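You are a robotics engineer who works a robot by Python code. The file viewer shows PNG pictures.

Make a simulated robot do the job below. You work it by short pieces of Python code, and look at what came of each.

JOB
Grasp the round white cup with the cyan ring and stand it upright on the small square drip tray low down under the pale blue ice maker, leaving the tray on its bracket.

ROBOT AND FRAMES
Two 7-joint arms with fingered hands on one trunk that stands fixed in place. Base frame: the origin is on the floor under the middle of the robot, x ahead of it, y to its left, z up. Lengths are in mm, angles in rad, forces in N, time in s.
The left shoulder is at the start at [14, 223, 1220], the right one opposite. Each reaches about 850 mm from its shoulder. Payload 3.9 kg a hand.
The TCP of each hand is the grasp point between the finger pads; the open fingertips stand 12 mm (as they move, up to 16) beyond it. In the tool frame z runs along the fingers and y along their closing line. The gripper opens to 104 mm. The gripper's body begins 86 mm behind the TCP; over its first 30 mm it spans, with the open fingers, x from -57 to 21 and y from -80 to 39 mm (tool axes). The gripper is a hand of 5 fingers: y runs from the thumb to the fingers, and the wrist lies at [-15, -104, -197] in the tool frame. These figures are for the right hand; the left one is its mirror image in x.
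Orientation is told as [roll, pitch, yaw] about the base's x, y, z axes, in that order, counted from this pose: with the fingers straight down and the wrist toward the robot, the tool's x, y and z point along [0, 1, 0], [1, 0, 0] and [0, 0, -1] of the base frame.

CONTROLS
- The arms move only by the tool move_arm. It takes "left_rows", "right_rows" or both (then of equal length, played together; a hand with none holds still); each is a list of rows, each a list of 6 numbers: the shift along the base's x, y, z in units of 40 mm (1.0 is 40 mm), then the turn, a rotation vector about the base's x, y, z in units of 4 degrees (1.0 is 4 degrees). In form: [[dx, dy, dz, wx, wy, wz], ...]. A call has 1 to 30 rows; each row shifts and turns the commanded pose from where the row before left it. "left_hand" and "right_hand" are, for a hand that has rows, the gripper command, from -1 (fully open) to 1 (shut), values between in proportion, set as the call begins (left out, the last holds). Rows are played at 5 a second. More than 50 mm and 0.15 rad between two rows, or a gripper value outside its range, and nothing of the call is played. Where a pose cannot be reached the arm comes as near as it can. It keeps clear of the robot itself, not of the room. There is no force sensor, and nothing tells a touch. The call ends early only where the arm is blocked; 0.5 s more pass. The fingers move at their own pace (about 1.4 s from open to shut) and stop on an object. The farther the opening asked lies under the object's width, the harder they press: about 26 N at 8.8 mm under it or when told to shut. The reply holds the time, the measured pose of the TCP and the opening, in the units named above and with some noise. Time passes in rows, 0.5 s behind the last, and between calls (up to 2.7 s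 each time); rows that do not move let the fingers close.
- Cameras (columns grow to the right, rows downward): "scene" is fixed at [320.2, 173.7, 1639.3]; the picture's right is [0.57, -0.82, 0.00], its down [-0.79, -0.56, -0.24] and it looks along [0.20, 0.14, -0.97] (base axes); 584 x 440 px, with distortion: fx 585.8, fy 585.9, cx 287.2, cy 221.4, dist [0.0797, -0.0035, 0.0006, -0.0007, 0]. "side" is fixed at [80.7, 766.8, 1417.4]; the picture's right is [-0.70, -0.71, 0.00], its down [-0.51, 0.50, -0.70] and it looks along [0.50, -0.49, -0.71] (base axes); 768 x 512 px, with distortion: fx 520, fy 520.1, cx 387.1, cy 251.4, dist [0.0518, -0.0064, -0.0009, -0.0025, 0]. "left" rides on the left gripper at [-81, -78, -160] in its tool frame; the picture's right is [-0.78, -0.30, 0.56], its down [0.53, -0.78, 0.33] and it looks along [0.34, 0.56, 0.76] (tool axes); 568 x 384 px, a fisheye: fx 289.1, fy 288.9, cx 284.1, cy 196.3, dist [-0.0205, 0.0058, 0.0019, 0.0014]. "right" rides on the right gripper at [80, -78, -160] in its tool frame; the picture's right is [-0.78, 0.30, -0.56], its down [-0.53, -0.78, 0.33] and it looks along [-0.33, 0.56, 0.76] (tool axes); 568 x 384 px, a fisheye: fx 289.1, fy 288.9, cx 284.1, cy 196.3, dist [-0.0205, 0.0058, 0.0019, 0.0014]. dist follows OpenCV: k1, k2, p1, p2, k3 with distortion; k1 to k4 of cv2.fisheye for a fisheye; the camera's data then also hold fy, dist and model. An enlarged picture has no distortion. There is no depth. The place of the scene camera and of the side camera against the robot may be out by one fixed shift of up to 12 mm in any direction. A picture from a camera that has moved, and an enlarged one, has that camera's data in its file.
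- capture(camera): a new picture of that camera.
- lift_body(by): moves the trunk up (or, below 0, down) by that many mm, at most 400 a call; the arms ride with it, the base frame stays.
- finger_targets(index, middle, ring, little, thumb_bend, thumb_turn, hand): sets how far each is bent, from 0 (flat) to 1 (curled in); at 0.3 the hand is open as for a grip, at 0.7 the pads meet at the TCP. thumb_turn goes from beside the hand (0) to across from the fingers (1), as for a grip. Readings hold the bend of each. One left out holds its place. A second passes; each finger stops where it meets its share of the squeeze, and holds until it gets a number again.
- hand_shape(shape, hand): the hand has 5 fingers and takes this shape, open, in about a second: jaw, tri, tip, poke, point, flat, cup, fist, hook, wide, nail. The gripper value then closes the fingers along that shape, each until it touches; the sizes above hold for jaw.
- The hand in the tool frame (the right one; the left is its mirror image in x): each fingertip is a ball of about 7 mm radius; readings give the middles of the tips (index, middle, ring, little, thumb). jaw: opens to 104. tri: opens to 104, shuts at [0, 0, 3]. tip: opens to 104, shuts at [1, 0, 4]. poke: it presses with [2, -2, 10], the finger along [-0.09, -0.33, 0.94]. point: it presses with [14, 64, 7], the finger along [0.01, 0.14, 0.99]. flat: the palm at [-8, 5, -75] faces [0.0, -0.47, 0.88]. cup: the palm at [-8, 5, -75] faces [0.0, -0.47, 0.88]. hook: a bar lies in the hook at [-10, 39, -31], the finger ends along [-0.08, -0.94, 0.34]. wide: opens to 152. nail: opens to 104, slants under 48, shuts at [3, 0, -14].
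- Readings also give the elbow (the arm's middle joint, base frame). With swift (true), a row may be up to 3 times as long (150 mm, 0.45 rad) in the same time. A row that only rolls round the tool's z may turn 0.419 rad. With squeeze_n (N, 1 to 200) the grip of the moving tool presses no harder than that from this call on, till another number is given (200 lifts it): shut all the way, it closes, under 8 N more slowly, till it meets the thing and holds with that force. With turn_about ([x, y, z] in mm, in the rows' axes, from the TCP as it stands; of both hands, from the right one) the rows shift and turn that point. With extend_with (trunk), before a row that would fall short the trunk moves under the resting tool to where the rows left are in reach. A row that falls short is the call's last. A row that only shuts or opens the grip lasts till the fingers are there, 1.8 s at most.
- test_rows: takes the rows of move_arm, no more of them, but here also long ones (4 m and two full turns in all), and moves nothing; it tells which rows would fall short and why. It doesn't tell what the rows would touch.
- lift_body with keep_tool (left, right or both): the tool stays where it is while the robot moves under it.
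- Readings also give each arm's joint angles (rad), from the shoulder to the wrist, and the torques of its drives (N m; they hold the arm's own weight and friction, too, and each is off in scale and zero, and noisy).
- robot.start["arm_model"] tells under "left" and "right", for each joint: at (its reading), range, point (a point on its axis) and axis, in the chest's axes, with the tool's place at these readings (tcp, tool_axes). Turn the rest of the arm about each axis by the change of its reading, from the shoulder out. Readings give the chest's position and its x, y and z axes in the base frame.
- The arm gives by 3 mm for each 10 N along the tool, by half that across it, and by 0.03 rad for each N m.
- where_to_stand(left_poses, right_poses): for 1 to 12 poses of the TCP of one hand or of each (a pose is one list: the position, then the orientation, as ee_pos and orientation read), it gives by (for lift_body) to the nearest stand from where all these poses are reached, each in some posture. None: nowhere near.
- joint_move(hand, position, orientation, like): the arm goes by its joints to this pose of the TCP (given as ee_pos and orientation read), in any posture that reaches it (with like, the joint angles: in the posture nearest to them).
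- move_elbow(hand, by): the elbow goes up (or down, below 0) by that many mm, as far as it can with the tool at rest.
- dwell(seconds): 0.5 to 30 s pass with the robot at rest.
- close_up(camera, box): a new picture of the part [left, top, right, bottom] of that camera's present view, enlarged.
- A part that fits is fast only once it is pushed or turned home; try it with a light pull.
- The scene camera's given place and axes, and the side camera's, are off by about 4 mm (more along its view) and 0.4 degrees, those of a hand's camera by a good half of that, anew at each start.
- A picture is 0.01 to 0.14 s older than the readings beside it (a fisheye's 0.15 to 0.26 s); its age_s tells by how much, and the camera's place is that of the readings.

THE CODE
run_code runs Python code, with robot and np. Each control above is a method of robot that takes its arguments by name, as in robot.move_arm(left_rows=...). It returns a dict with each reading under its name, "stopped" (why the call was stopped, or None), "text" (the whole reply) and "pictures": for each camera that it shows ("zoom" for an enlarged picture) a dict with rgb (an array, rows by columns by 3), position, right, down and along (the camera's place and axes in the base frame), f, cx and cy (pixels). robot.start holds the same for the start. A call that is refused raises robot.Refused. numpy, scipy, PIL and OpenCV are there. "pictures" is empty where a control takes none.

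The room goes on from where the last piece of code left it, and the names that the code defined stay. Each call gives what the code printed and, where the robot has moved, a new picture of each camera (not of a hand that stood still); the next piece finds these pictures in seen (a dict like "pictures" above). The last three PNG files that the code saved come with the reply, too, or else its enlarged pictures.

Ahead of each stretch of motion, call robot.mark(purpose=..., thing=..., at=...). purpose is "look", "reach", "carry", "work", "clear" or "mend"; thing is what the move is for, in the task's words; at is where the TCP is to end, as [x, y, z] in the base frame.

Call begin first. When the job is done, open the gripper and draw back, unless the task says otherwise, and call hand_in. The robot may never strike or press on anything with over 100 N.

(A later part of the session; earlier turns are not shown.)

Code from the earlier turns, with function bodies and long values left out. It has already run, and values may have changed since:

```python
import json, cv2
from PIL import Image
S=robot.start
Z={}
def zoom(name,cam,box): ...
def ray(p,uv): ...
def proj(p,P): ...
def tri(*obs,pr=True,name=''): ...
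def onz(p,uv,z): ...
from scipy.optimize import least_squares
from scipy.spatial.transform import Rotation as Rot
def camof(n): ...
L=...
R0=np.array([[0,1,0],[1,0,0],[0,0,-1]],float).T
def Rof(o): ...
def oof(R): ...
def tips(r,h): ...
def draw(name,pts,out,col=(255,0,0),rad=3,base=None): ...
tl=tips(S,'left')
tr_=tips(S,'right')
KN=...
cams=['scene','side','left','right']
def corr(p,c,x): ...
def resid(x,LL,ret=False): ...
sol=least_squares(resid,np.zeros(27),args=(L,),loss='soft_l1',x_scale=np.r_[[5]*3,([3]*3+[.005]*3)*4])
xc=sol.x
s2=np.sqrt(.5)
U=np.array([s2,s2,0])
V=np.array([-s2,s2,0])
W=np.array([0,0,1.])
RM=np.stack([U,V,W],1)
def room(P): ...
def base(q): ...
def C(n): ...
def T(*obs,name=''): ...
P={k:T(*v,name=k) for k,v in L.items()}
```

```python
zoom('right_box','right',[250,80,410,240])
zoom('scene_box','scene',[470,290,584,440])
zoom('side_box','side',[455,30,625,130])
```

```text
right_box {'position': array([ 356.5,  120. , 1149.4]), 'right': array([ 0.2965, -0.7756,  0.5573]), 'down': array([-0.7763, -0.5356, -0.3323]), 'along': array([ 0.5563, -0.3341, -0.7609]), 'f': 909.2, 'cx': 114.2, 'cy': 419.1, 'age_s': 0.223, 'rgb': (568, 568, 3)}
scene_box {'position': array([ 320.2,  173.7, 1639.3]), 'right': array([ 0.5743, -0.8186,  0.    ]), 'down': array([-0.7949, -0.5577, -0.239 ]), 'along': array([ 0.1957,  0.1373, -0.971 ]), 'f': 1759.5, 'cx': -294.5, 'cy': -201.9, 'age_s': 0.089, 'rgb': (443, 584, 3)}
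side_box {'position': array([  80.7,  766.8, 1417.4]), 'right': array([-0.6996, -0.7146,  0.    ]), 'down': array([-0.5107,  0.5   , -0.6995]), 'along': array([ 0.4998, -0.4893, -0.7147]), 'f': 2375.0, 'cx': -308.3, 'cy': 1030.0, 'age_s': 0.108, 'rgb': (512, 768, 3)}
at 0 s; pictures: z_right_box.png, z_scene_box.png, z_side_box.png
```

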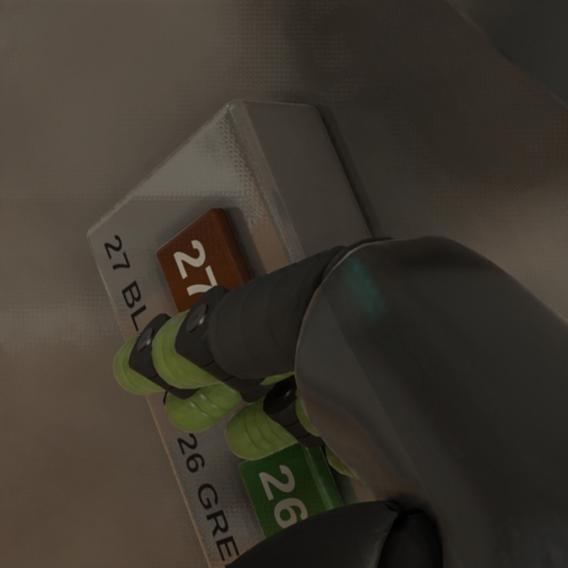

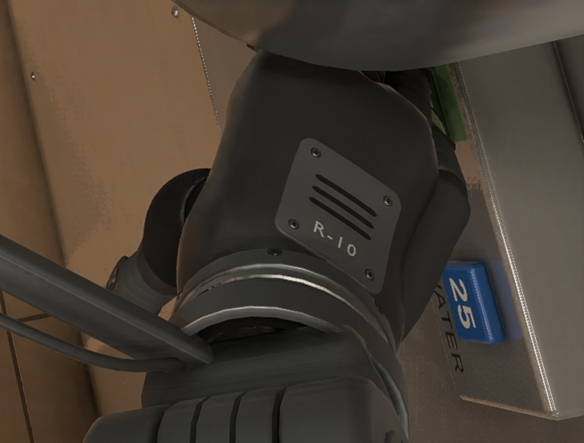

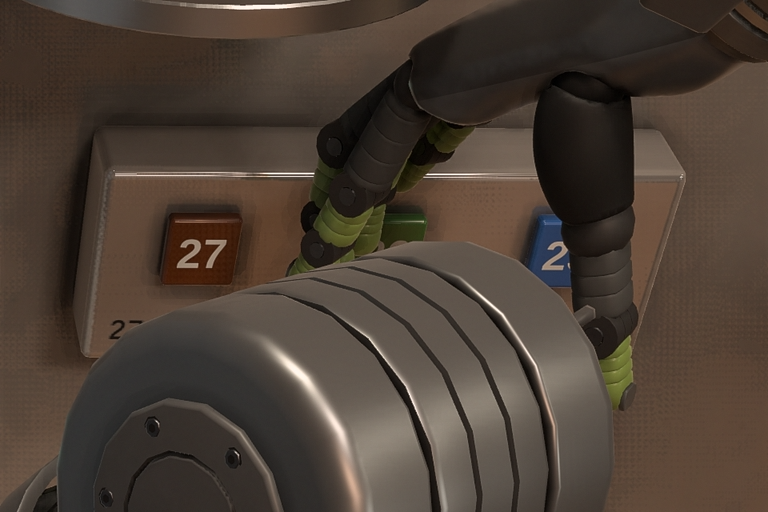

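```python
zoom('right_chute','right',[0,50,70,170])
zoom('left_chute','left',[190,160,300,270])
Image.fromarray(Z['right']['rgb']).resize((1136,768),Image.LANCZOS).save('/workdir/r.png')
```

```text
right_chute {'position': array([ 356.5,  120. , 1149.4]), 'right': array([ 0.2965, -0.7756,  0.5573]), 'down': array([-0.7763, -0.5356, -0.3323]), 'along': array([ 0.5563, -0.3341, -0.7609]), 'f': 639.8, 'cx': 1163.1, 'cy': 620.1, 'age_s': 0.223, 'rgb': (568, 568, 3)}
left_chute {'position': array([ 278. ,  345.9, 1150.7]), 'right': array([-0.2969, -0.7762, -0.5563]), 'down': array([-0.7765,  0.5352, -0.3324]), 'along': array([ 0.5558,  0.3332, -0.7617]), 'f': 1409.4, 'cx': 488.4, 'cy': 184.9, 'age_s': 0.235, 'rgb': (568, 568, 3)}
at 0 s; pictures: z_right_chute.png, z_left_chute.png, r.png
```

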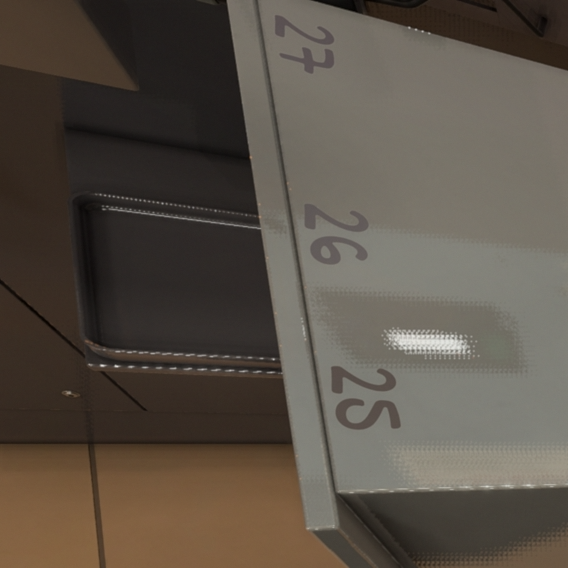

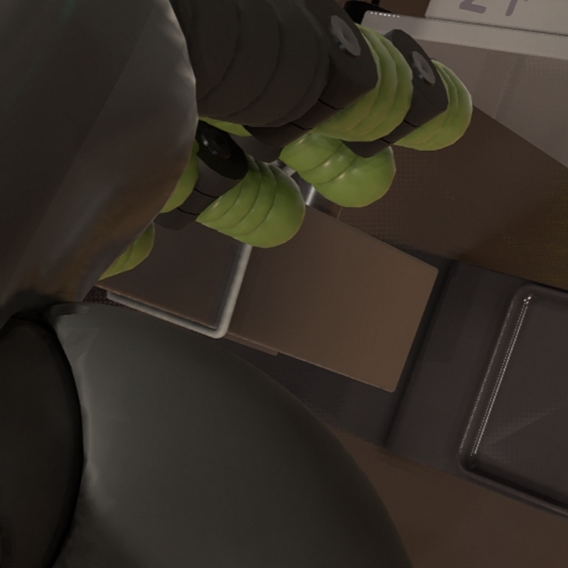

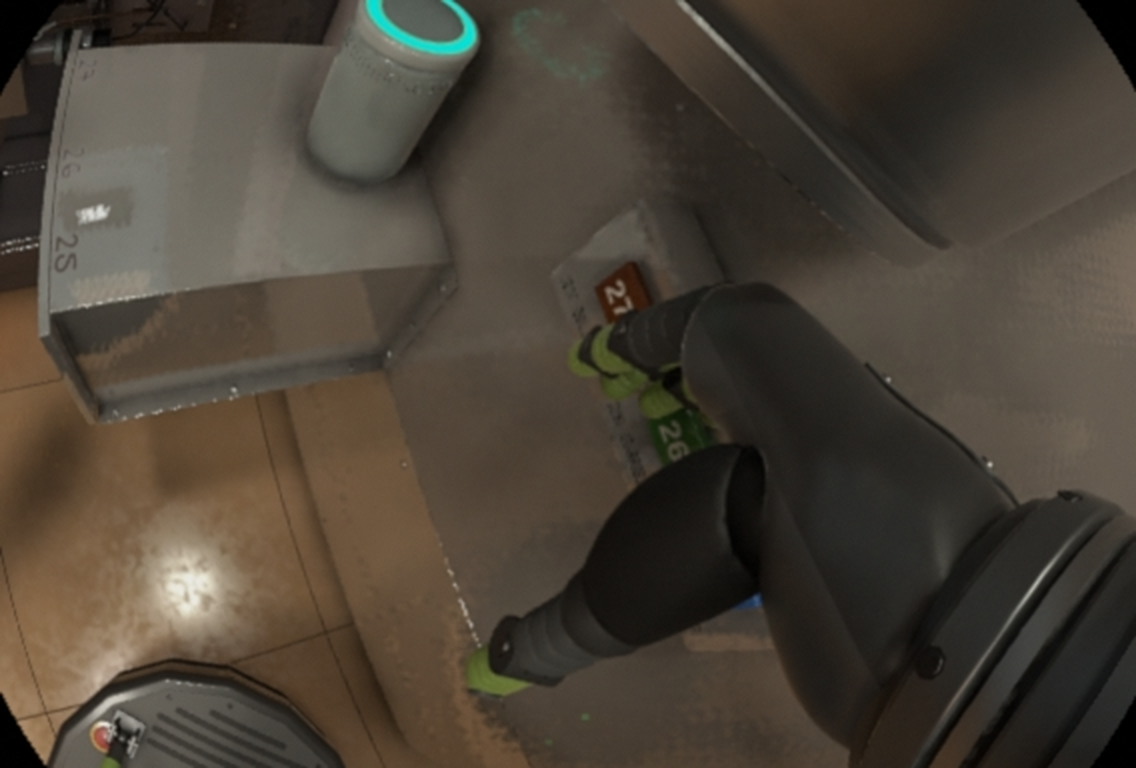

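```python
T(('left_tray',(220,190)),('scene_tray',(284,124)),('right_chute',(139,90)),name='chute bottom front R')
T(('left_tray',(183,287)),('scene_tray',(160,143)),('side_tray',(324,81)),name='chute bottom front L')
T(('right_box',(229,104)),('side_box',(111,175)),name='box top front L')
T(('right_box',(90,234)),('side_box',(86,355)),name='box bot front L')
T(('scene_box',(555,415)),('side_box',(683,177)),name='box top front R')
T(('scene_box',(462,302)),('side_box',(556,256)),name='btn25')
T(('right_box',(195,262)),('side_box',(200,252)),name='btn27')
T(('left_tray',(231,184)),('side_tray',(131,116)),name='bracket back R')
T(('left_tray',(178,331)),('side_tray',(47,387)),name='bracket back L')
for n,obs in dict(fr=[('side_tray',(540,116)),('scene_tray',(388,333)),('left_tray',(428,241))],fl=[('side_tray',(503,368)),('scene_tray',(189,363)),('left_tray',(378,398))],bl=[('side_tray',(202,362)),('scene_tray',(163,153)),('left_tray',(238,345))],br=[('side_tray',(268,114)),('scene_tray',(355,127)),('left_tray',(287,204))]).items(): T(*obs,name='tray '+n)
def circ(c,r,z,n=90):
    t=np.linspace(0,2*np.pi,n,endpoint=False);return np.stack([c[0]+r*np.cos(t),c[1]+r*np.sin(t),np.full(n,z)],1)
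ct=P['cup_top']
for i,n in enumerate(['side_cup','left_cup','right_cup']):
    draw(C(n),np.vstack([circ(ct,47,ct[2]-8),circ(ct,47,790),circ(ct,42,776.5)]),f'/workdir/c{i}.png',rad=1)
```

```text
chute bottom front R [622.1 606.7 646.5] res [0.3, 0.3, 0.0]
    room [868.9 -10.9 646.5]
chute bottom front L [579.6 651.3 645.6] res [0.5, 0.6, 0.1]
    room [870.4  50.8 645.6]
box top front L [ 577.6   56.4 1000.5] res [0.8, 0.8]
    room [ 448.3 -368.5 1000.5]
box bot front L [580.3  54.4 924.1] res [1.2, 1.2]
    room [ 448.7 -371.9  924.1]
box top front R [429.2 -98.5 997.8] res [1.7, 1.7]
    room [ 233.8 -373.1  997.8]
btn25 [451.4 -63.9 969.8] res [0.6, 0.6]
    room [ 274.1 -364.4  969.8]
btn27 [546.2  37.4 974.8] res [1.4, 1.4]
    room [ 412.7 -359.7  974.8]
bracket back R [755.1 697.3 450.7] res [0.2, 0.2]
    room [1027.   -40.9  450.7]
bracket back L [664.6 787.5 449.3] res [0.5, 0.5]
    room [1026.8   86.9  449.3]
tray fr [611.9 560.5 461.4] res [2.3, 2.3, 1.4]
    room [829.  -36.3 461.4]
tray fl [531.1 642.9 455.9] res [1.2, 1.7, 1.6]
    room [830.1  79.  455.9]
tray bl [623.9 735.1 456.4] res [1.3, 2.3, 1.1]
    room [961.   78.6 456.4]
tray br [702.  651.7 462.5] res [1.0, 0.7, 0.8]
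    room [957.2 -35.6 462.5]
at 0 s; pictures: c0.png, c1.png, c2.png
```

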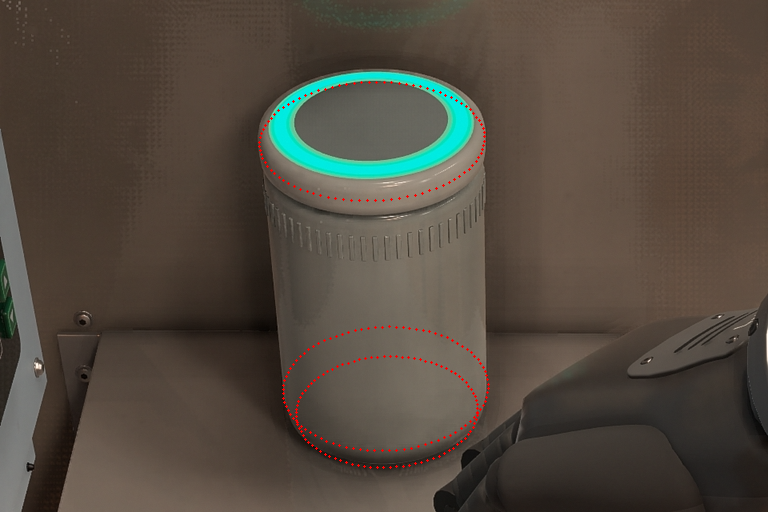

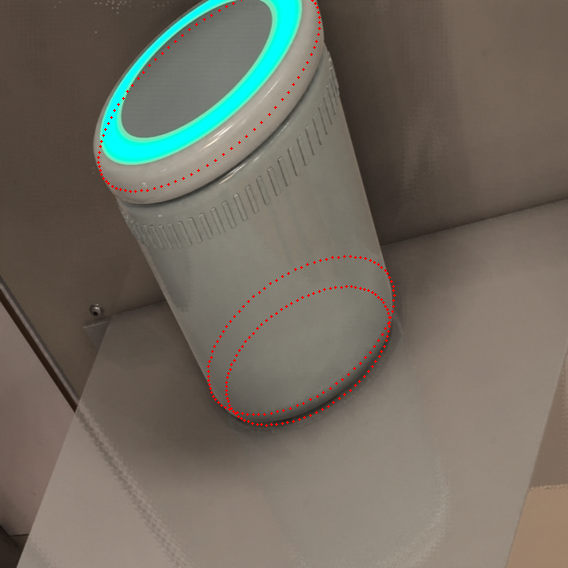

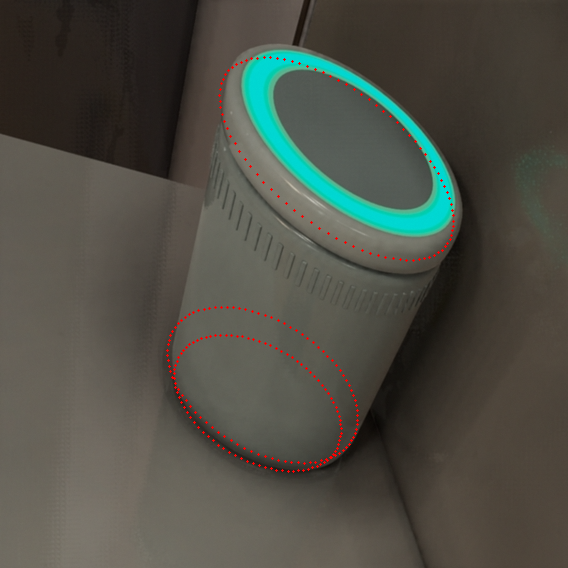

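```python
def fitcirc(obs,x0):
    def f(x):
        r=[]
        for n,pts in obs:
            c=C(n) if isinstance(n,str) else n
            for uv in pts:
                o,d=ray(c,uv);q=o+d*(x[2]-o[2])/d[2]
                r.append(np.hypot(q[0]-x[0],q[1]-x[1])-x[3])
        return np.array(r)
    s=least_squares(f,x0,loss='soft_l1');return s.x,np.std(s.fun)
def ringpts(p):
    im=p['rgb'].astype(int)
    m=((im[...,1]-im[...,0]>70)&(im[...,1]>150)).astype(np.uint8)
    cs,h=cv2.findContours(m,cv2.RETR_EXTERNAL,cv2.CHAIN_APPROX_NONE)
    c=max(cs,key=cv2.contourArea)
    hull=cv2.convexHull(c)[:,0].astype(float)
    H,Wd=m.shape
    return hull[(hull[:,1]>2)&(hull[:,0]>2)&(hull[:,0]<Wd-3)&(hull[:,1]<H-3)]
ob=[(n,ringpts(Z[n])) for n in ['side_cup','left_cup','right_cup']]
q=ringpts(Z['scene_cup']);ob.append(('scene_cup',q[(q[:,1]>145)&(q[:,0]<420)]))
x,e=fitcirc(ob,[716,228,925,42]);print(x,e,room(x[:3]))
# urns
x1,e=fitcirc([('side_urn',[(80,50),(100,70),(150,88),(210,94),(270,86),(320,65),(338,42)]),('scene_cup',[(115,12),(160,62),(220,102),(300,132),(380,141),(440,138)])],[700,280,1130,90]);print(x1,e,room(x1[:3]))
x2,e=fitcirc([('side_urn',[(412,45),(440,70),(500,90),(560,95),(620,87),(660,70),(672,55)]),('scene',[(405,200),(410,245),(430,280),(470,305),(520,312),(570,302)])],[540,100,1130,90]);print(x2,e,room(x2[:3]))
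```

```text
[718.17248654 227.55641183 924.2370675   42.63813209] 0.45601926524148834 [ 668.7313172  -346.91795338  924.2370675 ]
[ 682.25778481  244.53405849 1111.45120922   83.23274687] 0.7083016841523272 [ 655.34079715 -309.51741516 1111.45120922]
[ 531.36176687   91.5264183  1111.11302625   84.32387379] 2.070122576192915 [ 440.44845965 -311.01055758 1111.11302625]
at 0 s; pictures: none, as the robot has not moved
```

```python
def onv(n,uv,v):
    o,d=ray(C(n) if isinstance(n,str) else n,uv);return room(o+d*(v-o@V)/(d@V))
print('wall end',onv('side',(668,231),-403),onv('side',(732,113),-403),onv('side',(423,230),-403))
T(('side_under',(642,186)),('left',(387,215)),name='?')
print('hose fit', room(onz(C('left_tray'),(412,400),50)),room(onz(C('scene_tray'),(272,368),50)))
print('floor line', room(onz(C('left_tray'),(440,300),0)), room(onz(C('side_under'),(600,183),0)))
def Rside(yaw,pitch=0):
    # left hand, index up; z along yaw, pitched down by pitch (deg)
    y,p=np.radians([yaw,pitch])
    z=np.array([np.cos(y)*np.cos(p),np.sin(y)*np.cos(p),-np.sin(p)])
    yy=np.array([-np.sin(y),np.cos(y),0]);x=np.cross(yy,z)
    return np.stack([x,yy,z],1)
def pose(p,R): return [float(a) for a in list(p)+list(oof(R))]
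cup=np.array([717.5,228.,776.])
tray=base([894,21.5,452])
for pitch in (0,10,20):
  for yc,yt in((-45,0),(-35,10),(-45,-10)):
    a=pose(cup+[0,0,95],Rside(yc,pitch));b=pose(tray+[0,0,95],Rside(yt,pitch))
    print(pitch,yc,yt)
    for nm,pp in(('cup',[a]),('tray',[b]),('both',[a,b])):
        r=robot.where_to_stand(left_poses=pp);print('   ',nm,r['text'][:250].replace('\n',' | '))
```

```text
wall end [ -42.06829673 -403.          578.05259623] [ -42.56047514 -403.          881.18356262] [ 522.18334572 -403.          577.35851993]
? [606.1 419.7 401.7] res [32.6, 32.6]
    room [ 725.4 -131.8  401.7]
hose fit [1017.29539067   83.12945003   50.        ] [983.44481846  80.43502135  50.        ]
floor line [1049.25608181  -32.61281       0.        ] [ 878.19269309 -410.49173341    0.        ]
0 -45 0
    cup by: -200.0
    tray by: -300.0
    both by: -300.0
0 -35 10
    cup by: -200.0
    tray by: -300.0
    both by: -300.0
0 -45 -10
    cup by: -200.0
    tray by: -300.0
    both by: -300.0
10 -45 0
    cup by: -200.0
    tray by: -300.0
    both by: -300.0
10 -35 10
    cup by: -200.0
    tray by: -300.0
    both by: -300.0
10 -45 -10
    cup by: -200.0
    tray by: -300.0
    both by: -300.0
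20 -45 0
    cup by: -200.0
    tray by: -300.0
    both by: -300.0
20 -35 10
    cup by: -100.0
    tray by: -300.0
    both by: -300.0
20 -45 -10
    cup by: -200.0
    tray by: -300.0
    both by: -300.0
at 0 s; pictures: scene, side
```

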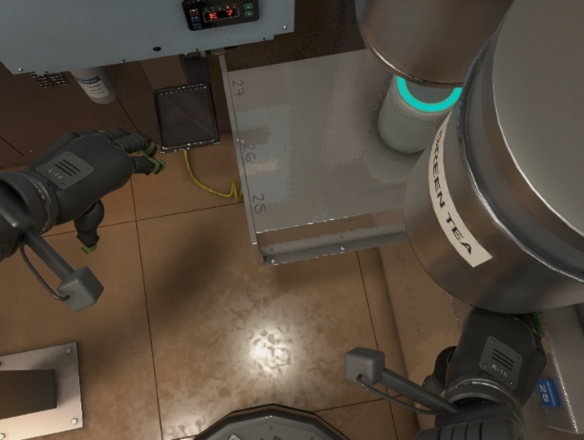

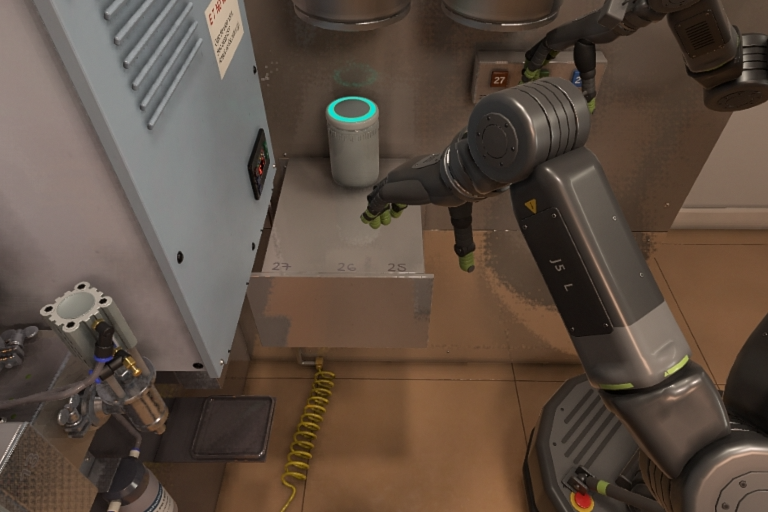

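```python
import time
AM=S['arm_model']
def fk(h,q,chest):
    m=AM[h];cp,cR=chest
    R=np.eye(3);t=np.zeros(3);pts=[];axs=[]
    for i in range(7):
        p=np.array(m['point'][i]);a=np.array(m['axis'][i]);a=a/np.linalg.norm(a)
        pts.append(R@p+t);axs.append(R@a)
        Ri=Rot.from_rotvec(a*(q[i]-m['at'][i])).as_matrix()
        t=R@(p-Ri@p)+t;R=R@Ri
    tcp=R@np.array(m['tcp'])+t;TR=R@np.array(m['tool_axes']).T
    return cp+cR@tcp,cR@TR,np.array(pts)@cR.T+cp,np.array(axs)@cR.T
def chest(r): return np.array(r['chest position']),np.array(r['chest axes']).T
for h in('left','right'):
    p,R,pts,ax=fk(h,S[h+'_joint angles'],chest(S));print(p.round(1),R.round(3),pts.round(0),S[h+'_elbow'])
    print('wrist in tool',(R.T@(pts[5]-p)).round(1),'ax7',(R.T@ax[6]).round(3))
# max shoulder-wrist distance
ds=[]
for q4 in np.linspace(0.035,1,30):
    q=list(S['left_joint angles']);q[3]=q4
    pts=fk('left',q,chest(S))[2];ds.append(np.linalg.norm(pts[5]-pts[1]))
print(np.round(ds))
t=time.time();r=robot.where_to_stand(left_poses=[pose([900,223,700],Rside(-38,30))]);print(r,time.time()-t)
```

```text
[356.3 425.2 990.8] [[ 0.     1.     0.   ]
 [ 1.    -0.     0.001]
 [ 0.001  0.    -1.   ]] [[  14.  154. 1219.]
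 [  14.  224. 1219.]
 [   7.  297. 1154.]
 [  10.  476. 1009.]
 [  94.  475. 1061.]
 [ 252.  440. 1188.]
 [ 285.  440. 1144.]] [9.4, 474.5, 1007.6]
wrist in tool [  15.1 -104.4 -197.3] ax7 [ 0.    -0.602 -0.799]
[434.2  38.  989.9] [[ 0.     1.    -0.001]
 [ 1.    -0.     0.002]
 [ 0.002 -0.001 -1.   ]] [[  14. -153. 1219.]
 [  14. -222. 1219.]
 [  84. -221. 1150.]
 [ 257. -203.  999.]
 [ 291. -127. 1052.]
 [ 330.   23. 1187.]
 [ 363.   23. 1143.]] [253.0, -207.0, 1000.5]
wrist in tool [ -15.  -104.5 -197.3] ax7 [0.    0.602 0.799]
[631. 631. 631. 631. 631. 631. 630. 630. 629. 628. 627. 625. 624. 622.
 620. 618. 616. 614. 611. 608. 606. 602. 599. 596. 592. 589. 585. 581.
 577. 572.]
{'stopped': None, 'text': 'by: -300.0', 'by': -300.0, 'pictures': {}} 0.07376265525817871
at 0 s; pictures: scene, side
```

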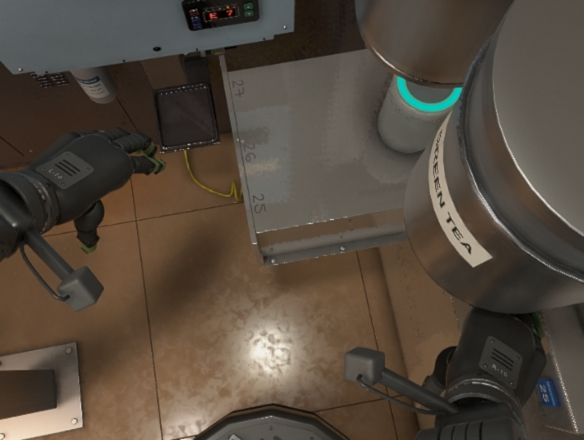

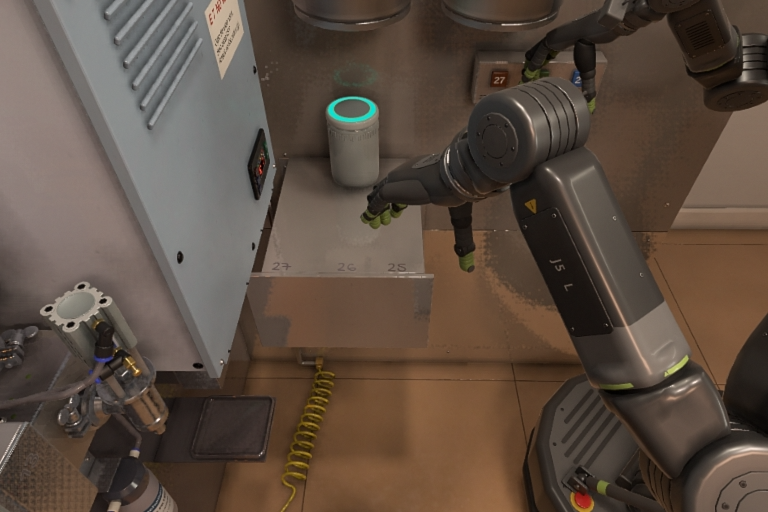

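```python
def probe(ang,d,org=np.array([14,224,1100.])):
    a=np.radians(ang);dirv=np.array([np.cos(a),0,-np.sin(a)])
    R=Rside(-38,0)
    # hand axis along dirv
    R=Rot.from_rotvec([0,a,0]).as_matrix()@R
    w=org+d*dirv
    p=w-R@np.array([15,-104.4,-197.3])
    r=robot.where_to_stand(left_poses=[pose(p,R)])
    return r.get('by'),w
B={}
for ang in(0,15,30,50,70):
    prev=None;out=[]
    for d in range(480,1001,8):
        b,w=probe(ang,d)
        if d>480 and b!=prev: out.append((prev,b,d));B.setdefault(prev,[]).append((w+pw)/2)
        prev=b;pw=w
        if b is None: break
    print(ang,out)
for k,v in B.items():
    if k is None or len(v)<3: continue
    v=np.array(v)[:,[0,2]]
    s=least_squares(lambda x:np.linalg.norm(v-x[:2],axis=1)-x[2],[14,1220+k,620]);print(k,s.x.round(0),s.fun.round(0))
    s=least_squares(lambda x:np.linalg.norm(v-x[:2],axis=1)-625,[14,1220+k]);print('   ',s.x.round(0),s.fun.round(0))
```

```text
0 [(0.0, -100.0, 496), (-100.0, -200.0, 536), (-200.0, -300.0, 568), (-300.0, None, 680)]
15 [(-100.0, -200.0, 528), (-200.0, -300.0, 592), (-300.0, None, 744)]
30 [(-100.0, -200.0, 528), (-200.0, -300.0, 616), (-300.0, None, 800)]
50 [(-100.0, -200.0, 520), (-200.0, -300.0, 632), (-300.0, None, 848)]
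70 [(-100.0, -200.0, 504), (-200.0, -300.0, 624), (-300.0, None, 856)]
-100.0 [  52. 1102.  492.] [ 2. -4.  1.  2. -1.]
    [ -62. 1190.] [-10.  -0.  11.   9. -13.]
-200.0 [ 86. 997. 501.] [ 2. -3. -0.  2. -1.]
    [ -32. 1069.] [-14.   1.  13.  11. -16.]
-300.0 [119. 881. 611.] [ 0. -1. -0.  1. -0.]
    [104. 888.] [-2. -0.  2.  2. -3.]
at 0 s; pictures: scene, side
```

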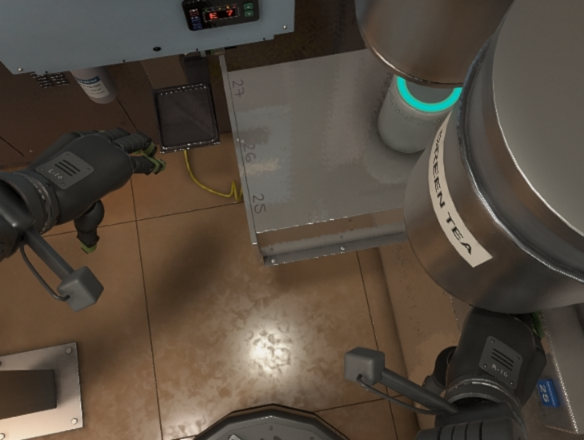

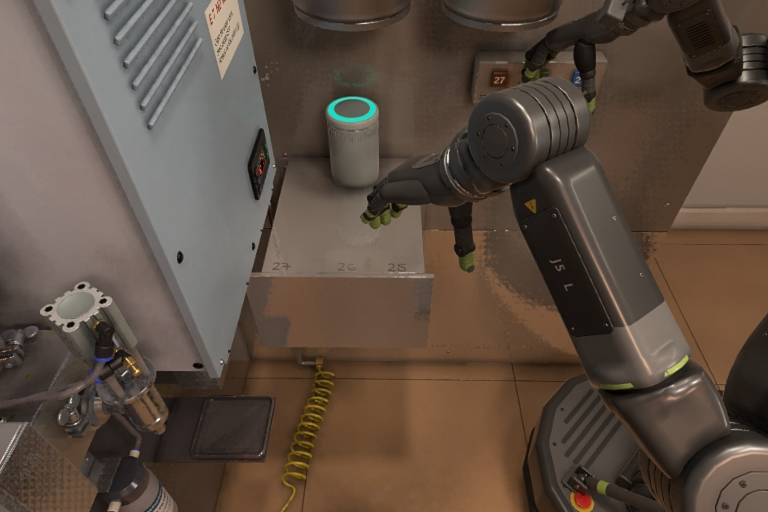

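```python
from scipy.spatial.transform import Slerp
def ik(h,q,ch,p,R,it=30):
    q=np.array(q,float);rg=np.array(AM[h]['range'])
    for _ in range(it):
        pp,RR,pts,ax=fk(h,q,ch)
        e=np.r_[(p-pp)/300,Rot.from_matrix(R@RR.T).as_rotvec()]
        if np.linalg.norm(e)<1e-4: break
        J=np.vstack([np.cross(ax,pp-pts).T/300,ax.T])
        free=np.ones(7,bool)
        for _2 in range(3):
            Jf=J*free;dq=Jf.T@np.linalg.solve(Jf@Jf.T+1e-4*np.eye(6),e)
            bad=((q+dq<rg[:,0])|(q+dq>rg[:,1]))&free
            if not bad.any():break
            free&=~bad
        q=np.clip(q+dq,rg[:,0],rg[:,1])
    return q,np.linalg.norm(e)
def chest_at(by):
    f=-by/300;th=0.0136+0.35*f;cR=Rot.from_rotvec([0,th,0]).as_matrix()
    sh=np.array([14+105*f,3.3,1219-335*f]);return sh-cR@[40,0,0],cR
BOX={'shelf':([526,-403,577],[812,-80,778]),'wall':([-42,-700,578],[900,-403,1800]),'cab':([-42,-700,0],[1100,-410,578]),
'ice':([778,-186,893],[1100,186,1700]),'panel':([768,-145,960],[780,-40,1030]),'btn':([232,-403,922],[450,-358,1002]),
'chute':([868,-12,645],[940,52,900]),'brk':([825,-43,440],[1030,87,450]),'backwall':([1027,-410,0],[1200,600,1700]),'filler':([740,200,880],[1000,340,1230]),'under':([860,-190,700],[1030,-20,895])}
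def dists(Pb,rad):
    q=room(Pb);o={}
    for k,(a,b) in BOX.items():
        d=np.linalg.norm(np.maximum(np.maximum(np.array(a)-q,q-np.array(b)),0),axis=1)-rad;o[k]=d.min()
    for k,c in(('urn1',(655,-310)),('urn2',(440,-311))):
        dr=np.maximum(np.hypot(q[:,0]-c[0],q[:,1]-c[1])-98,0);dz=np.maximum(1108-q[:,2],0)
        o[k]=(np.hypot(dr,dz)-rad).min()
    return o
def body(h,q,ch,op=85):
    p,R,pts,ax=fk(h,q,ch);m=1 if h=='right' else -1
    arm=np.vstack([np.linspace(pts[1],pts[3],8),np.linspace(pts[3],pts[5],8)])
    hp=[[m*x,y,z,r] for x,y,z,r in[(6,op,-5,10),(-28,op,-5,10),(-45,op-3,-22,10),(8,op-10,-40,14),(-45,op-15,-50,14),(0,-op,-5,10),(0,-65,-45,14),(0,-45,-90,20),(0,20,-80,24),(-35,20,-80,24),(-15,-30,-110,38),(-15,-70,-150,50),(80,-78,-160,30),(50,-85,-170,12)]]
    hp=np.array(hp,float)
    return np.vstack([arm,p+hp[:,:3]@R.T]),np.r_[[65]*8,np.linspace(65,55,8),hp[:,3]],pts
def report(h,q,ch,op=85):
    Pb,rad,pts=body(h,q,ch,op);o=dists(Pb,rad);ks=sorted(o,key=o.get)[:2]
    return f"q {np.round(q,2)} elbow {pts[3].round(0)} "+' '.join(f'{k}:{o[k]:.0f}' for k in ks)
def simpath(h,q,ch,poses,every=3,op=85):
    for i,(p,R) in enumerate(poses):
        q,e=ik(h,q,ch,p,R)
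        if i%every==every-1 or i==len(poses)-1 or e>1e-3: print(i,p.round(0),'err %.3f'%e,report(h,q,ch,op))
    return q
def lin(p0,R0_,p1,R1,n):
    sl=Slerp([0,1],Rot.from_matrix([R0_,R1]));t=np.arange(1,n+1)/n
    return [(np.array(p0)+(np.array(p1)-p0)*s,sl(s).as_matrix()) for s in t]
def simlift(h,q,p,R,by=-300,op=60):
    for b in np.linspace(0,by,13)[1:]:
        q,e=ik(h,q,chest_at(b),p+[0,0,b*1.1],R)
        if round(b)%100==0: print('  by',b,'err %.3f'%e,report(h,q,chest_at(b),op))
    return q
pr0=np.array(S['right_ee_pos']);Rr0=Rof(S['right_orientation'])
for tgt,rv in(([330,0,780],[0,0,0]),([330,-30,760],[0,-25,20]),([380,20,800],[0,-40,30]),([300,-40,720],[0,-20,10])):
    R1=Rot.from_euler('xyz',rv,degrees=True).as_matrix()@Rr0
    print(tgt,rv)
    q=simpath('right',S['right_joint angles'],chest(S),lin(pr0,Rr0,np.array(tgt,float),R1,12),4,60)
    simlift('right',q,np.array(tgt,float),R1)
```

```text
[330, 0, 780] [0, 0, 0]
3 [400.  27. 920.] err 0.000 q [ 0.64  0.09 -0.99  1.98  0.03 -1.9   1.  ] elbow [ 215. -234.  960.] btn:12 wall:20
7 [365.  13. 850.] err 0.000 q [ 0.48  0.19 -1.08  2.01 -0.07 -1.76  1.08] elbow [ 170. -267.  934.] wall:33 btn:37
11 [330.   0. 780.] err 0.000 q [ 0.35  0.28 -1.17  1.97 -0.18 -1.59  1.17] elbow [ 127. -296.  920.] wall:64 btn:82
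  by -100.0 err 0.000 q [ 0.38  0.29 -1.19  2.04 -0.26 -1.63  1.17] elbow [ 136. -296.  800.] wall:56 cab:140
  by -200.0 err 0.000 q [ 0.41  0.29 -1.22  2.11 -0.36 -1.67  1.17] elbow [ 143. -296.  682.] wall:49 cab:93
  by -300.0 err 0.000 q [ 0.44  0.29 -1.25  2.16 -0.46 -1.69  1.16] elbow [ 148. -296.  566.] wall:44 cab:50
[330, -30, 760] [0, -25, 20]
3 [400.  17. 913.] err 0.000 q [ 0.59  0.21 -1.04  2.09 -0.03 -1.72  0.97] elbow [ 198. -275.  952.] wall:5 btn:9
7 [365.  -7. 837.] err 0.000 q [ 0.39  0.44 -1.19  2.12 -0.29 -1.34  1.09] elbow [ 132. -346.  939.] btn:34 wall:48
11 [330. -30. 760.] err 0.000 q [ 0.21  0.59 -1.28  1.99 -0.69 -0.96  1.33] elbow [  75. -389.  943.] wall:80 btn:99
  by -100.0 err 0.000 q [ 0.22  0.6  -1.27  2.04 -0.77 -0.98  1.32] elbow [  81. -392.  828.] wall:80 cab:139
  by -200.0 err 0.000 q [ 0.23  0.61 -1.26  2.09 -0.87 -1.    1.32] elbow [  85. -393.  716.] wall:80 cab:87
  by -300.0 err 0.000 q [ 0.24  0.61 -1.26  2.12 -0.98 -1.    1.32] elbow [  89. -395.  606.] wall:79 cab:86
[380, 20, 800] [0, -40, 30]
3 [416.  33. 927.] err 0.000 q [ 0.61  0.21 -1.05  2.07 -0.06 -1.61  0.96] elbow [ 204. -274.  956.] wall:1 btn:10
7 [398.  27. 863.] err 0.000 q [ 0.43  0.42 -1.19  2.07 -0.36 -1.13  1.09] elbow [ 145. -340.  942.] btn:29 wall:35
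11 [380.  20. 800.] err 0.000 q [ 0.23  0.52 -1.19  1.87 -0.94 -0.65  1.44] elbow [  86. -369.  934.] btn:67 wall:72
  by -100.0 err 0.000 q [ 0.25  0.53 -1.18  1.94 -1.   -0.67  1.42] elbow [  91. -372.  819.] wall:68 btn:153
  by -200.0 err 0.000 q [ 0.26  0.54 -1.17  1.99 -1.08 -0.69  1.4 ] elbow [  96. -374.  705.] wall:66 cab:108
  by -300.0 err 0.000 q [ 0.27  0.54 -1.16  2.04 -1.18 -0.69  1.4 ] elbow [  99. -376.  595.] wall:63 cab:70
[300, -40, 720] [0, -20, 10]
3 [390.  13. 900.] err 0.000 q [ 0.56  0.2  -1.07  2.08 -0.07 -1.76  1.02] elbow [ 192. -271.  948.] wall:12 btn:12
7 [345. -13. 810.] err 0.000 q [ 0.35  0.41 -1.24  2.09 -0.35 -1.45  1.18] elbow [ 123. -336.  931.] btn:58 wall:59
11 [300. -40. 720.] err 0.000 q [ 0.18  0.53 -1.36  1.91 -0.73 -1.16  1.47] elbow [  68. -371.  932.] wall:89 btn:146
  by -100.0 err 0.000 q [ 0.2   0.54 -1.36  1.96 -0.82 -1.18  1.46] elbow [  74. -374.  817.] wall:89 cab:119
  by -200.0 err 0.000 q [ 0.22  0.55 -1.36  1.99 -0.91 -1.2   1.47] elbow [  80. -375.  706.] wall:96 cab:96
  by -300.0 err 0.000 q [ 0.24  0.55 -1.36  2.01 -1.01 -1.21  1.48] elbow [  86. -376.  596.] wall:88 cab:96
at 0 s; pictures: none, as the robot has not moved
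```

```python
def bez(ctrl,t):
    c=[np.array(a,float) for a in ctrl]
    while len(c)>1: c=[(1-t)*a+t*b for a,b in zip(c[:-1],c[1:])]
    return c[0]
def ease(n,k=0.25):
    # trapezoid speed
    t=(np.arange(n)+.5)/n;v=np.minimum(1,np.minimum(t,1-t)/k+0.15);s=np.cumsum(v);return s/s[-1]
def path(ctrl,Ra,Rb,n,rot=(0,1),k=.25):
    ts=np.linspace(0,1,400);pp=np.array([bez(ctrl,t) for t in ts]);al=np.r_[0,np.cumsum(np.linalg.norm(np.diff(pp,axis=0),axis=1))]
    sl=Slerp([0,1],Rot.from_matrix([Ra,Rb]));out=[]
    for s in ease(n,k):
        t=np.interp(s*al[-1],al,ts);f=np.clip((s-rot[0])/(rot[1]-rot[0]),0,1)
        out.append((bez(ctrl,t),sl(f).as_matrix()))
    return out
def torows(p,R,poses):
    rows=[];p=np.array(p,float)
    for p1,R1 in poses:
        rows.append([float(a) for a in np.r_[(p1-p)/40,Rot.from_matrix(R1@R.T).as_rotvec()/np.radians(4)]]);p,R=p1,R1
    a=np.array(rows);print('max step mm',(np.linalg.norm(a[:,:3],axis=1)*40).max().round(1),'rad',(np.linalg.norm(a[:,3:],axis=1)*np.radians(4)).max().round(3))
    return rows
pl0=np.array(S['left_ee_pos']);Rl0=Rof(S['left_orientation'])
Rg=Rside(-38,10)
GH=92
def tcp_for(cupbot,R,deep=8):
    zh=R[:,2].copy();zh[2]=0;zh/=np.linalg.norm(zh)
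    return np.array(cupbot)+[0,0,GH]+deep*zh
pg=tcp_for(cup,Rg);zh=np.array([np.cos(np.radians(-38)),np.sin(np.radians(-38)),0])
pre=pg-115*zh+[0,0,8]
print(pg,pre,room(pg),room(pre))
N=22
PL=path([pl0,pl0+[60,0,-30],pre-90*zh+[0,0,15],pre],Rl0,Rg,N,(0,.95))
PR=path([pr0,pr0+[-110,25,0],[290,0,770]],Rr0,Rr0,N)
q=simpath('left',S['left_joint angles'],chest(S),PL,2)
qg=simpath('left',q,chest(S),lin(pre,Rg,pg,Rg,6),2)
qr=simpath('right',S['right_joint angles'],chest(S),PR,3,60);simlift('right',qr,*PR[-1])
rl=torows(pl0,Rl0,PL);rr=torows(pr0,Rr0,PR)
extra=torows(pre,Rg,lin(pre,Rg,pg,Rg,4))
print(robot.test_rows(left_rows=rl+extra,right_rows=rr+[[0]*6]*4))
```

```text
[723.80408603 223.0747082  868.        ] [633.18284936 293.87577786 876.        ] [ 669.54441636 -354.0691386   868.        ] [ 655.52944187 -239.92633117  876.        ]
1 [367. 426. 984.] err 0.000 q [-0.07  0.82  0.51  2.16  0.95 -1.56  0.18] elbow [  13.  469. 1001.] ice:116 panel:120
3 [390. 422. 974.] err 0.000 q [-0.04  0.75  0.49  2.09  0.93 -1.49  0.21] elbow [ 20. 455. 986.] ice:101 panel:102
5 [421. 412. 959.] err 0.000 q [ 0.01  0.66  0.46  2.01  0.9  -1.38  0.26] elbow [ 30. 430. 965.] panel:80 ice:84
7 [453. 399. 944.] err 0.000 q [ 0.05  0.55  0.44  1.94  0.87 -1.27  0.3 ] elbow [ 41. 402. 945.] panel:61 ice:71
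9 [483. 385. 930.] err 0.000 q [ 0.09  0.43  0.43  1.86  0.85 -1.15  0.34] elbow [ 53. 369. 927.] panel:55 ice:60
11 [514. 369. 917.] err 0.000 q [ 0.12  0.32  0.42  1.77  0.83 -1.02  0.37] elbow [ 66. 335. 914.] ice:51 panel:53
13 [544. 352. 905.] err 0.000 q [ 0.16  0.21  0.43  1.68  0.83 -0.88  0.38] elbow [ 80. 299. 906.] ice:44 panel:49
15 [574. 334. 894.] err 0.000 q [ 0.21  0.1   0.43  1.57  0.86 -0.72  0.37] elbow [ 95. 266. 904.] ice:40 panel:49
17 [603. 316. 884.] err 0.000 q [ 0.26  0.02  0.43  1.44  0.95 -0.56  0.32] elbow [112. 237. 906.] ice:35 panel:60
19 [624. 301. 878.] err 0.000 q [ 0.3  -0.02  0.42  1.34  1.05 -0.44  0.26] elbow [125. 224. 910.] ice:40 shelf:50
21 [633. 294. 876.] err 0.000 q [ 0.33 -0.03  0.41  1.3   1.06 -0.42  0.24] elbow [132. 222. 913.] ice:39 shelf:48
1 [663. 270. 873.] err 0.000 q [ 0.41 -0.04  0.37  1.18  1.08 -0.35  0.18] elbow [157. 217. 924.] shelf:45 ice:52
3 [694. 247. 871.] err 0.000 q [ 0.5  -0.04  0.31  1.02  1.2  -0.26  0.06] elbow [183. 217. 938.] shelf:42 wall:72
5 [724. 223. 868.] err 0.000 q [ 0.61 -0.04  0.27  0.83  1.55 -0.18 -0.3 ] elbow [213. 216. 958.] wall:33 shelf:40
2 [414.  44. 988.] err 0.000 q [ 0.95  0.08 -1.07  1.94  0.32 -1.99  1.18] elbow [ 283. -231. 1031.] wall:-25 btn:15
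5 [374.  47. 970.] err 0.000 q [ 1.03  0.14 -1.27  2.04  0.44 -1.99  1.43] elbow [ 296. -247. 1053.] wall:-46 btn:44
8 [342.  42. 934.] err 0.000 q [ 0.95  0.16 -1.36  2.11  0.35 -1.99  1.5 ] elbow [ 280. -255. 1030.] wall:-41 btn:64
11 [321.  33. 891.] err 0.000 q [ 0.88  0.21 -1.46  2.13  0.26 -1.94  1.55] elbow [ 262. -271. 1010.] wall:-39 btn:73
14 [306.  22. 847.] err 0.000 q [ 0.81  0.27 -1.55  2.12  0.16 -1.85  1.59] elbow [ 244. -289.  995.] wall:-39 btn:83
17 [296.   9. 801.] err 0.000 q [ 0.75  0.32 -1.63  2.07  0.07 -1.75  1.64] elbow [ 226. -306.  983.] wall:-35 btn:102
20 [291.   1. 774.] err 0.000 q [ 0.72  0.35 -1.67  2.03  0.02 -1.68  1.66] elbow [ 216. -315.  978.] wall:-26 btn:114
21 [290.   0. 770.] err 0.000 q [ 0.71  0.35 -1.67  2.02  0.02 -1.67  1.67] elbow [ 215. -316.  977.] wall:-24 btn:116
  by -100.0 err 0.000 q [ 0.75  0.35 -1.69  2.09 -0.07 -1.75  1.67] elbow [ 230. -314.  850.] wall:-39 cab:157
  by -200.0 err 0.000 q [ 0.78  0.34 -1.71  2.14 -0.16 -1.82  1.66] elbow [ 243. -311.  723.] wall:-52 cab:81
  by -300.0 err 0.000 q [ 0.82  0.32 -1.75  2.17 -0.26 -1.88  1.66] elbow [ 255. -307.  598.] wall:-59 cab:-41
max step mm 18.3 rad 0.095
max step mm 16.2 rad 0.0
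max step mm 28.8 rad 0.0
{'stopped': None, 'text': 'every row is in reach\nleft fingertips at the last pose, as now bent (base frame): [[763.0, 265.0, 875.0], [762.0, 267.0, 858.0], [757.0, 272.0, 842.0], [738.0, 283.0, 830.0], [689.0, 174.0, 869.0]]\nright fingertips at the last pose, as now bent (base frame): [[348.0, 4.0, 768.0], [349.0, -13.0, 767.0], [349.0, -30.0, 771.0], [347.0, -45.0, 790.0], [231.0, -2.0, 769.0]]', 'every row is in reach': '', 'left fingertips at the last pose, as now bent (base frame)': [[763.0, 265.0, 875.0], [762.0, 267.0, 858.0], [757.0, 272.0, 842.0], [738.0, 283.0, 830.0], [689.0, 174.0, 869.0]], 'right fingertips at the last pose, as now bent (base frame)': [[348.0, 4.0, 768.0], [349.0, -13.0, 767.0], [349.0, -30.0, 771.0], [347.0, -45.0, 790.0], [231.0, -2.0, 769.0]], 'pictures': {}}
at 0 s; pictures: scene, side
```

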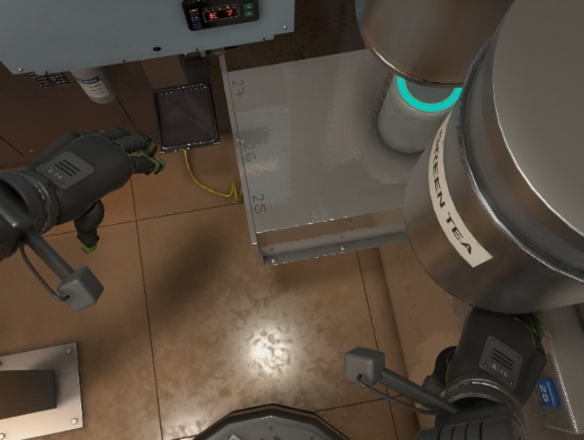

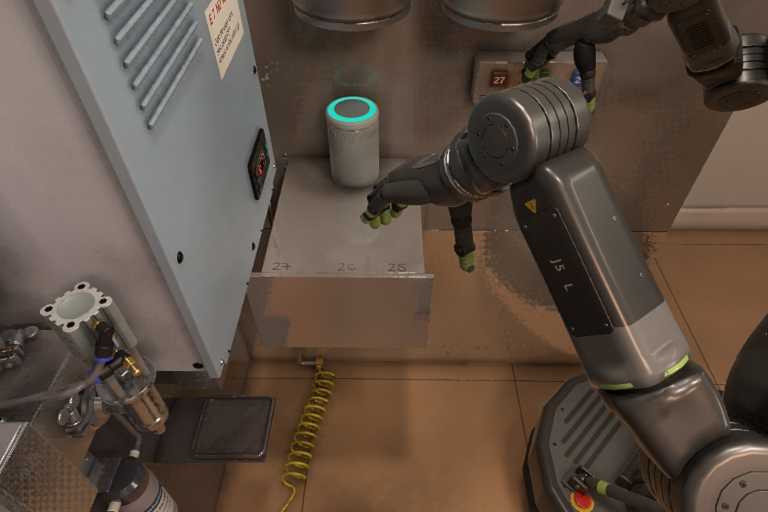

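```python
def evalright(tgt,rv,N=10):
    R1=Rot.from_rotvec(np.radians(rv)).as_matrix()@Rr0
    q=np.array(S['right_joint angles']);ch=chest(S);mw=[];mb=[]
    for p,R in lin(pr0,Rr0,np.array(tgt,float),R1,N):
        q,e=ik('right',q,ch,p,R,8);Pb,rad,pts=body('right',q,ch,60);o=dists(Pb,rad);mw.append(o['wall']);mb.append(o['btn'])
    q1=q.copy();el=pts[3];ymax=(Pb[16:,1]+rad[16:]).max()
    for b in(-100,-200,-300):
        q,e=ik('right',q,chest_at(b),p+[0,0,1.1*b],R,8)
    Pb,rad,pts=body('right',q,chest_at(b),60);o=dists(Pb,rad)
    print(tgt,rv,'wall',np.round(mw[:4]),'btn',round(min(mb)),'q',q1.round(2),'el',el.round(0),'ymax',round(ymax),'| low: el',pts[3].round(0),round(min(o.values())),'q4',q[3].round(2))
for tgt in([330,0,780],[340,30,760],[320,20,740],[360,50,780]):
    for rv in([0,0,0],[15,0,0],[10,-10,0],[20,-15,0],[15,-10,10]):
        evalright(tgt,rv)
```

```text
[330, 0, 780] [0, 0, 0] wall [16. 18. 20. 22.] btn 2 q [ 0.35  0.28 -1.17  1.97 -0.18 -1.59  1.17] el [ 127. -296.  920.] ymax 110 | low: el [ 148. -296.  566.] 44 q4 2.16
[330, 0, 780] [15, 0, 0] wall [16. 18. 21. 23.] btn 1 q [ 0.21  0.38 -1.01  2.04 -0.1  -1.3   1.21] el [  86. -329.  917.] ymax 66 | low: el [  94. -331.  576.] 75 q4 2.24
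[330, 0, 780] [10, -10, 0] wall [15. 17. 18. 21.] btn 2 q [ 0.24  0.39 -1.18  2.03 -0.37 -1.33  1.34] el [  92. -331.  919.] ymax 83 | low: el [ 103. -333.  576.] 78 q4 2.19
[330, 0, 780] [20, -15, 0] wall [15. 16. 18. 23.] btn 1 q [ 0.13  0.46 -1.12  2.03 -0.49 -1.07  1.48] el [  57. -353.  921.] ymax 55 | low: el [  62. -355.  590.] 93 q4 2.18
[330, 0, 780] [15, -10, 10] wall [14. 14. 15. 17.] btn 2 q [ 0.2   0.48 -1.1   2.05 -0.26 -1.07  1.21] el [  77. -359.  927.] ymax 51 | low: el [  82. -360.  589.] 81 q4 2.23
[340, 30, 760] [0, 0, 0] wall [17. 20. 24. 27.] btn 3 q [ 0.37  0.2  -1.2   1.83 -0.2  -1.54  1.2 ] el [ 135. -268.  917.] ymax 140 | low: el [ 158. -270.  562.] 43 q4 2.02
[340, 30, 760] [15, 0, 0] wall [17. 21. 24. 28.] btn 3 q [ 0.25  0.3  -1.06  1.91 -0.14 -1.26  1.24] el [  97. -302.  912.] ymax 96 | low: el [ 107. -305.  567.] 75 q4 2.11
[340, 30, 760] [10, -10, 0] wall [16. 19. 22. 26.] btn 3 q [ 0.27  0.3  -1.21  1.89 -0.4  -1.3   1.37] el [ 102. -302.  913.] ymax 113 | low: el [ 116. -305.  567.] 73 q4 2.06
[340, 30, 760] [20, -15, 0] wall [16. 19. 22. 27.] btn 3 q [ 0.17  0.37 -1.15  1.9  -0.53 -1.06  1.51] el [  70. -324.  912.] ymax 85 | low: el [  77. -327.  576.] 96 q4 2.05
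[340, 30, 760] [15, -10, 10] wall [15. 17. 19. 21.] btn 3 q [ 0.23  0.39 -1.14  1.92 -0.3  -1.05  1.24] el [  90. -330.  918.] ymax 81 | low: el [  97. -333.  576.] 78 q4 2.1
[320, 20, 740] [0, 0, 0] wall [17. 21. 24. 28.] btn 4 q [ 0.32  0.24 -1.23  1.84 -0.24 -1.51  1.24] el [ 119. -281.  914.] ymax 130 | low: el [ 139. -284.  563.] 56 q4 2.01
[320, 20, 740] [15, 0, 0] wall [17. 21. 25. 29.] btn 3 q [ 0.19  0.34 -1.08  1.91 -0.19 -1.21  1.28] el [  80. -316.  911.] ymax 86 | low: el [  89. -319.  572.] 87 q4 2.09
[320, 20, 740] [10, -10, 0] wall [17. 20. 23. 27.] btn 4 q [ 0.22  0.34 -1.24  1.89 -0.45 -1.26  1.42] el [  86. -314.  912.] ymax 103 | low: el [  99. -318.  571.] 86 q4 2.03
[320, 20, 740] [20, -15, 0] wall [16. 19. 23. 29.] btn 4 q [ 0.12  0.41 -1.17  1.89 -0.6  -1.02  1.58] el [  53. -335.  913.] ymax 75 | low: el [  62. -338.  582.] 98 q4 2.02
[320, 20, 740] [15, -10, 10] wall [15. 17. 19. 23.] btn 4 q [ 0.18  0.43 -1.16  1.92 -0.37 -1.    1.3 ] el [  73. -341.  919.] ymax 71 | low: el [  80. -344.  582.] 90 q4 2.07
[360, 50, 780] [0, 0, 0] wall [17. 21. 25. 29.] btn 3 q [ 0.43  0.13 -1.18  1.78 -0.16 -1.58  1.17] el [ 154. -245.  923.] ymax 160 | low: el [ 181. -246.  563.] 37 q4 2.0
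[360, 50, 780] [15, 0, 0] wall [18. 21. 25. 30.] btn 3 q [ 0.31  0.23 -1.05  1.87 -0.1  -1.31  1.21] el [ 118. -280.  913.] ymax 116 | low: el [ 131. -281.  562.] 64 q4 2.09
[360, 50, 780] [10, -10, 0] wall [17. 20. 23. 27.] btn 3 q [ 0.33  0.24 -1.2   1.87 -0.35 -1.35  1.33] el [ 122. -281.  915.] ymax 133 | low: el [ 138. -282.  562.] 57 q4 2.05
[360, 50, 780] [20, -15, 0] wall [17. 20. 23. 27.] btn 3 q [ 0.23  0.31 -1.15  1.89 -0.47 -1.11  1.46] el [  91. -304.  911.] ymax 105 | low: el [  99. -306.  568.] 85 q4 2.06
[360, 50, 780] [15, -10, 10] wall [16. 18. 20. 22.] btn 3 q [ 0.3   0.32 -1.13  1.9  -0.24 -1.11  1.2 ] el [ 110. -309.  918.] ymax 101 | low: el [ 120. -311.  568.] 64 q4 2.1
at 0 s; pictures: none, as the robot has not moved
```

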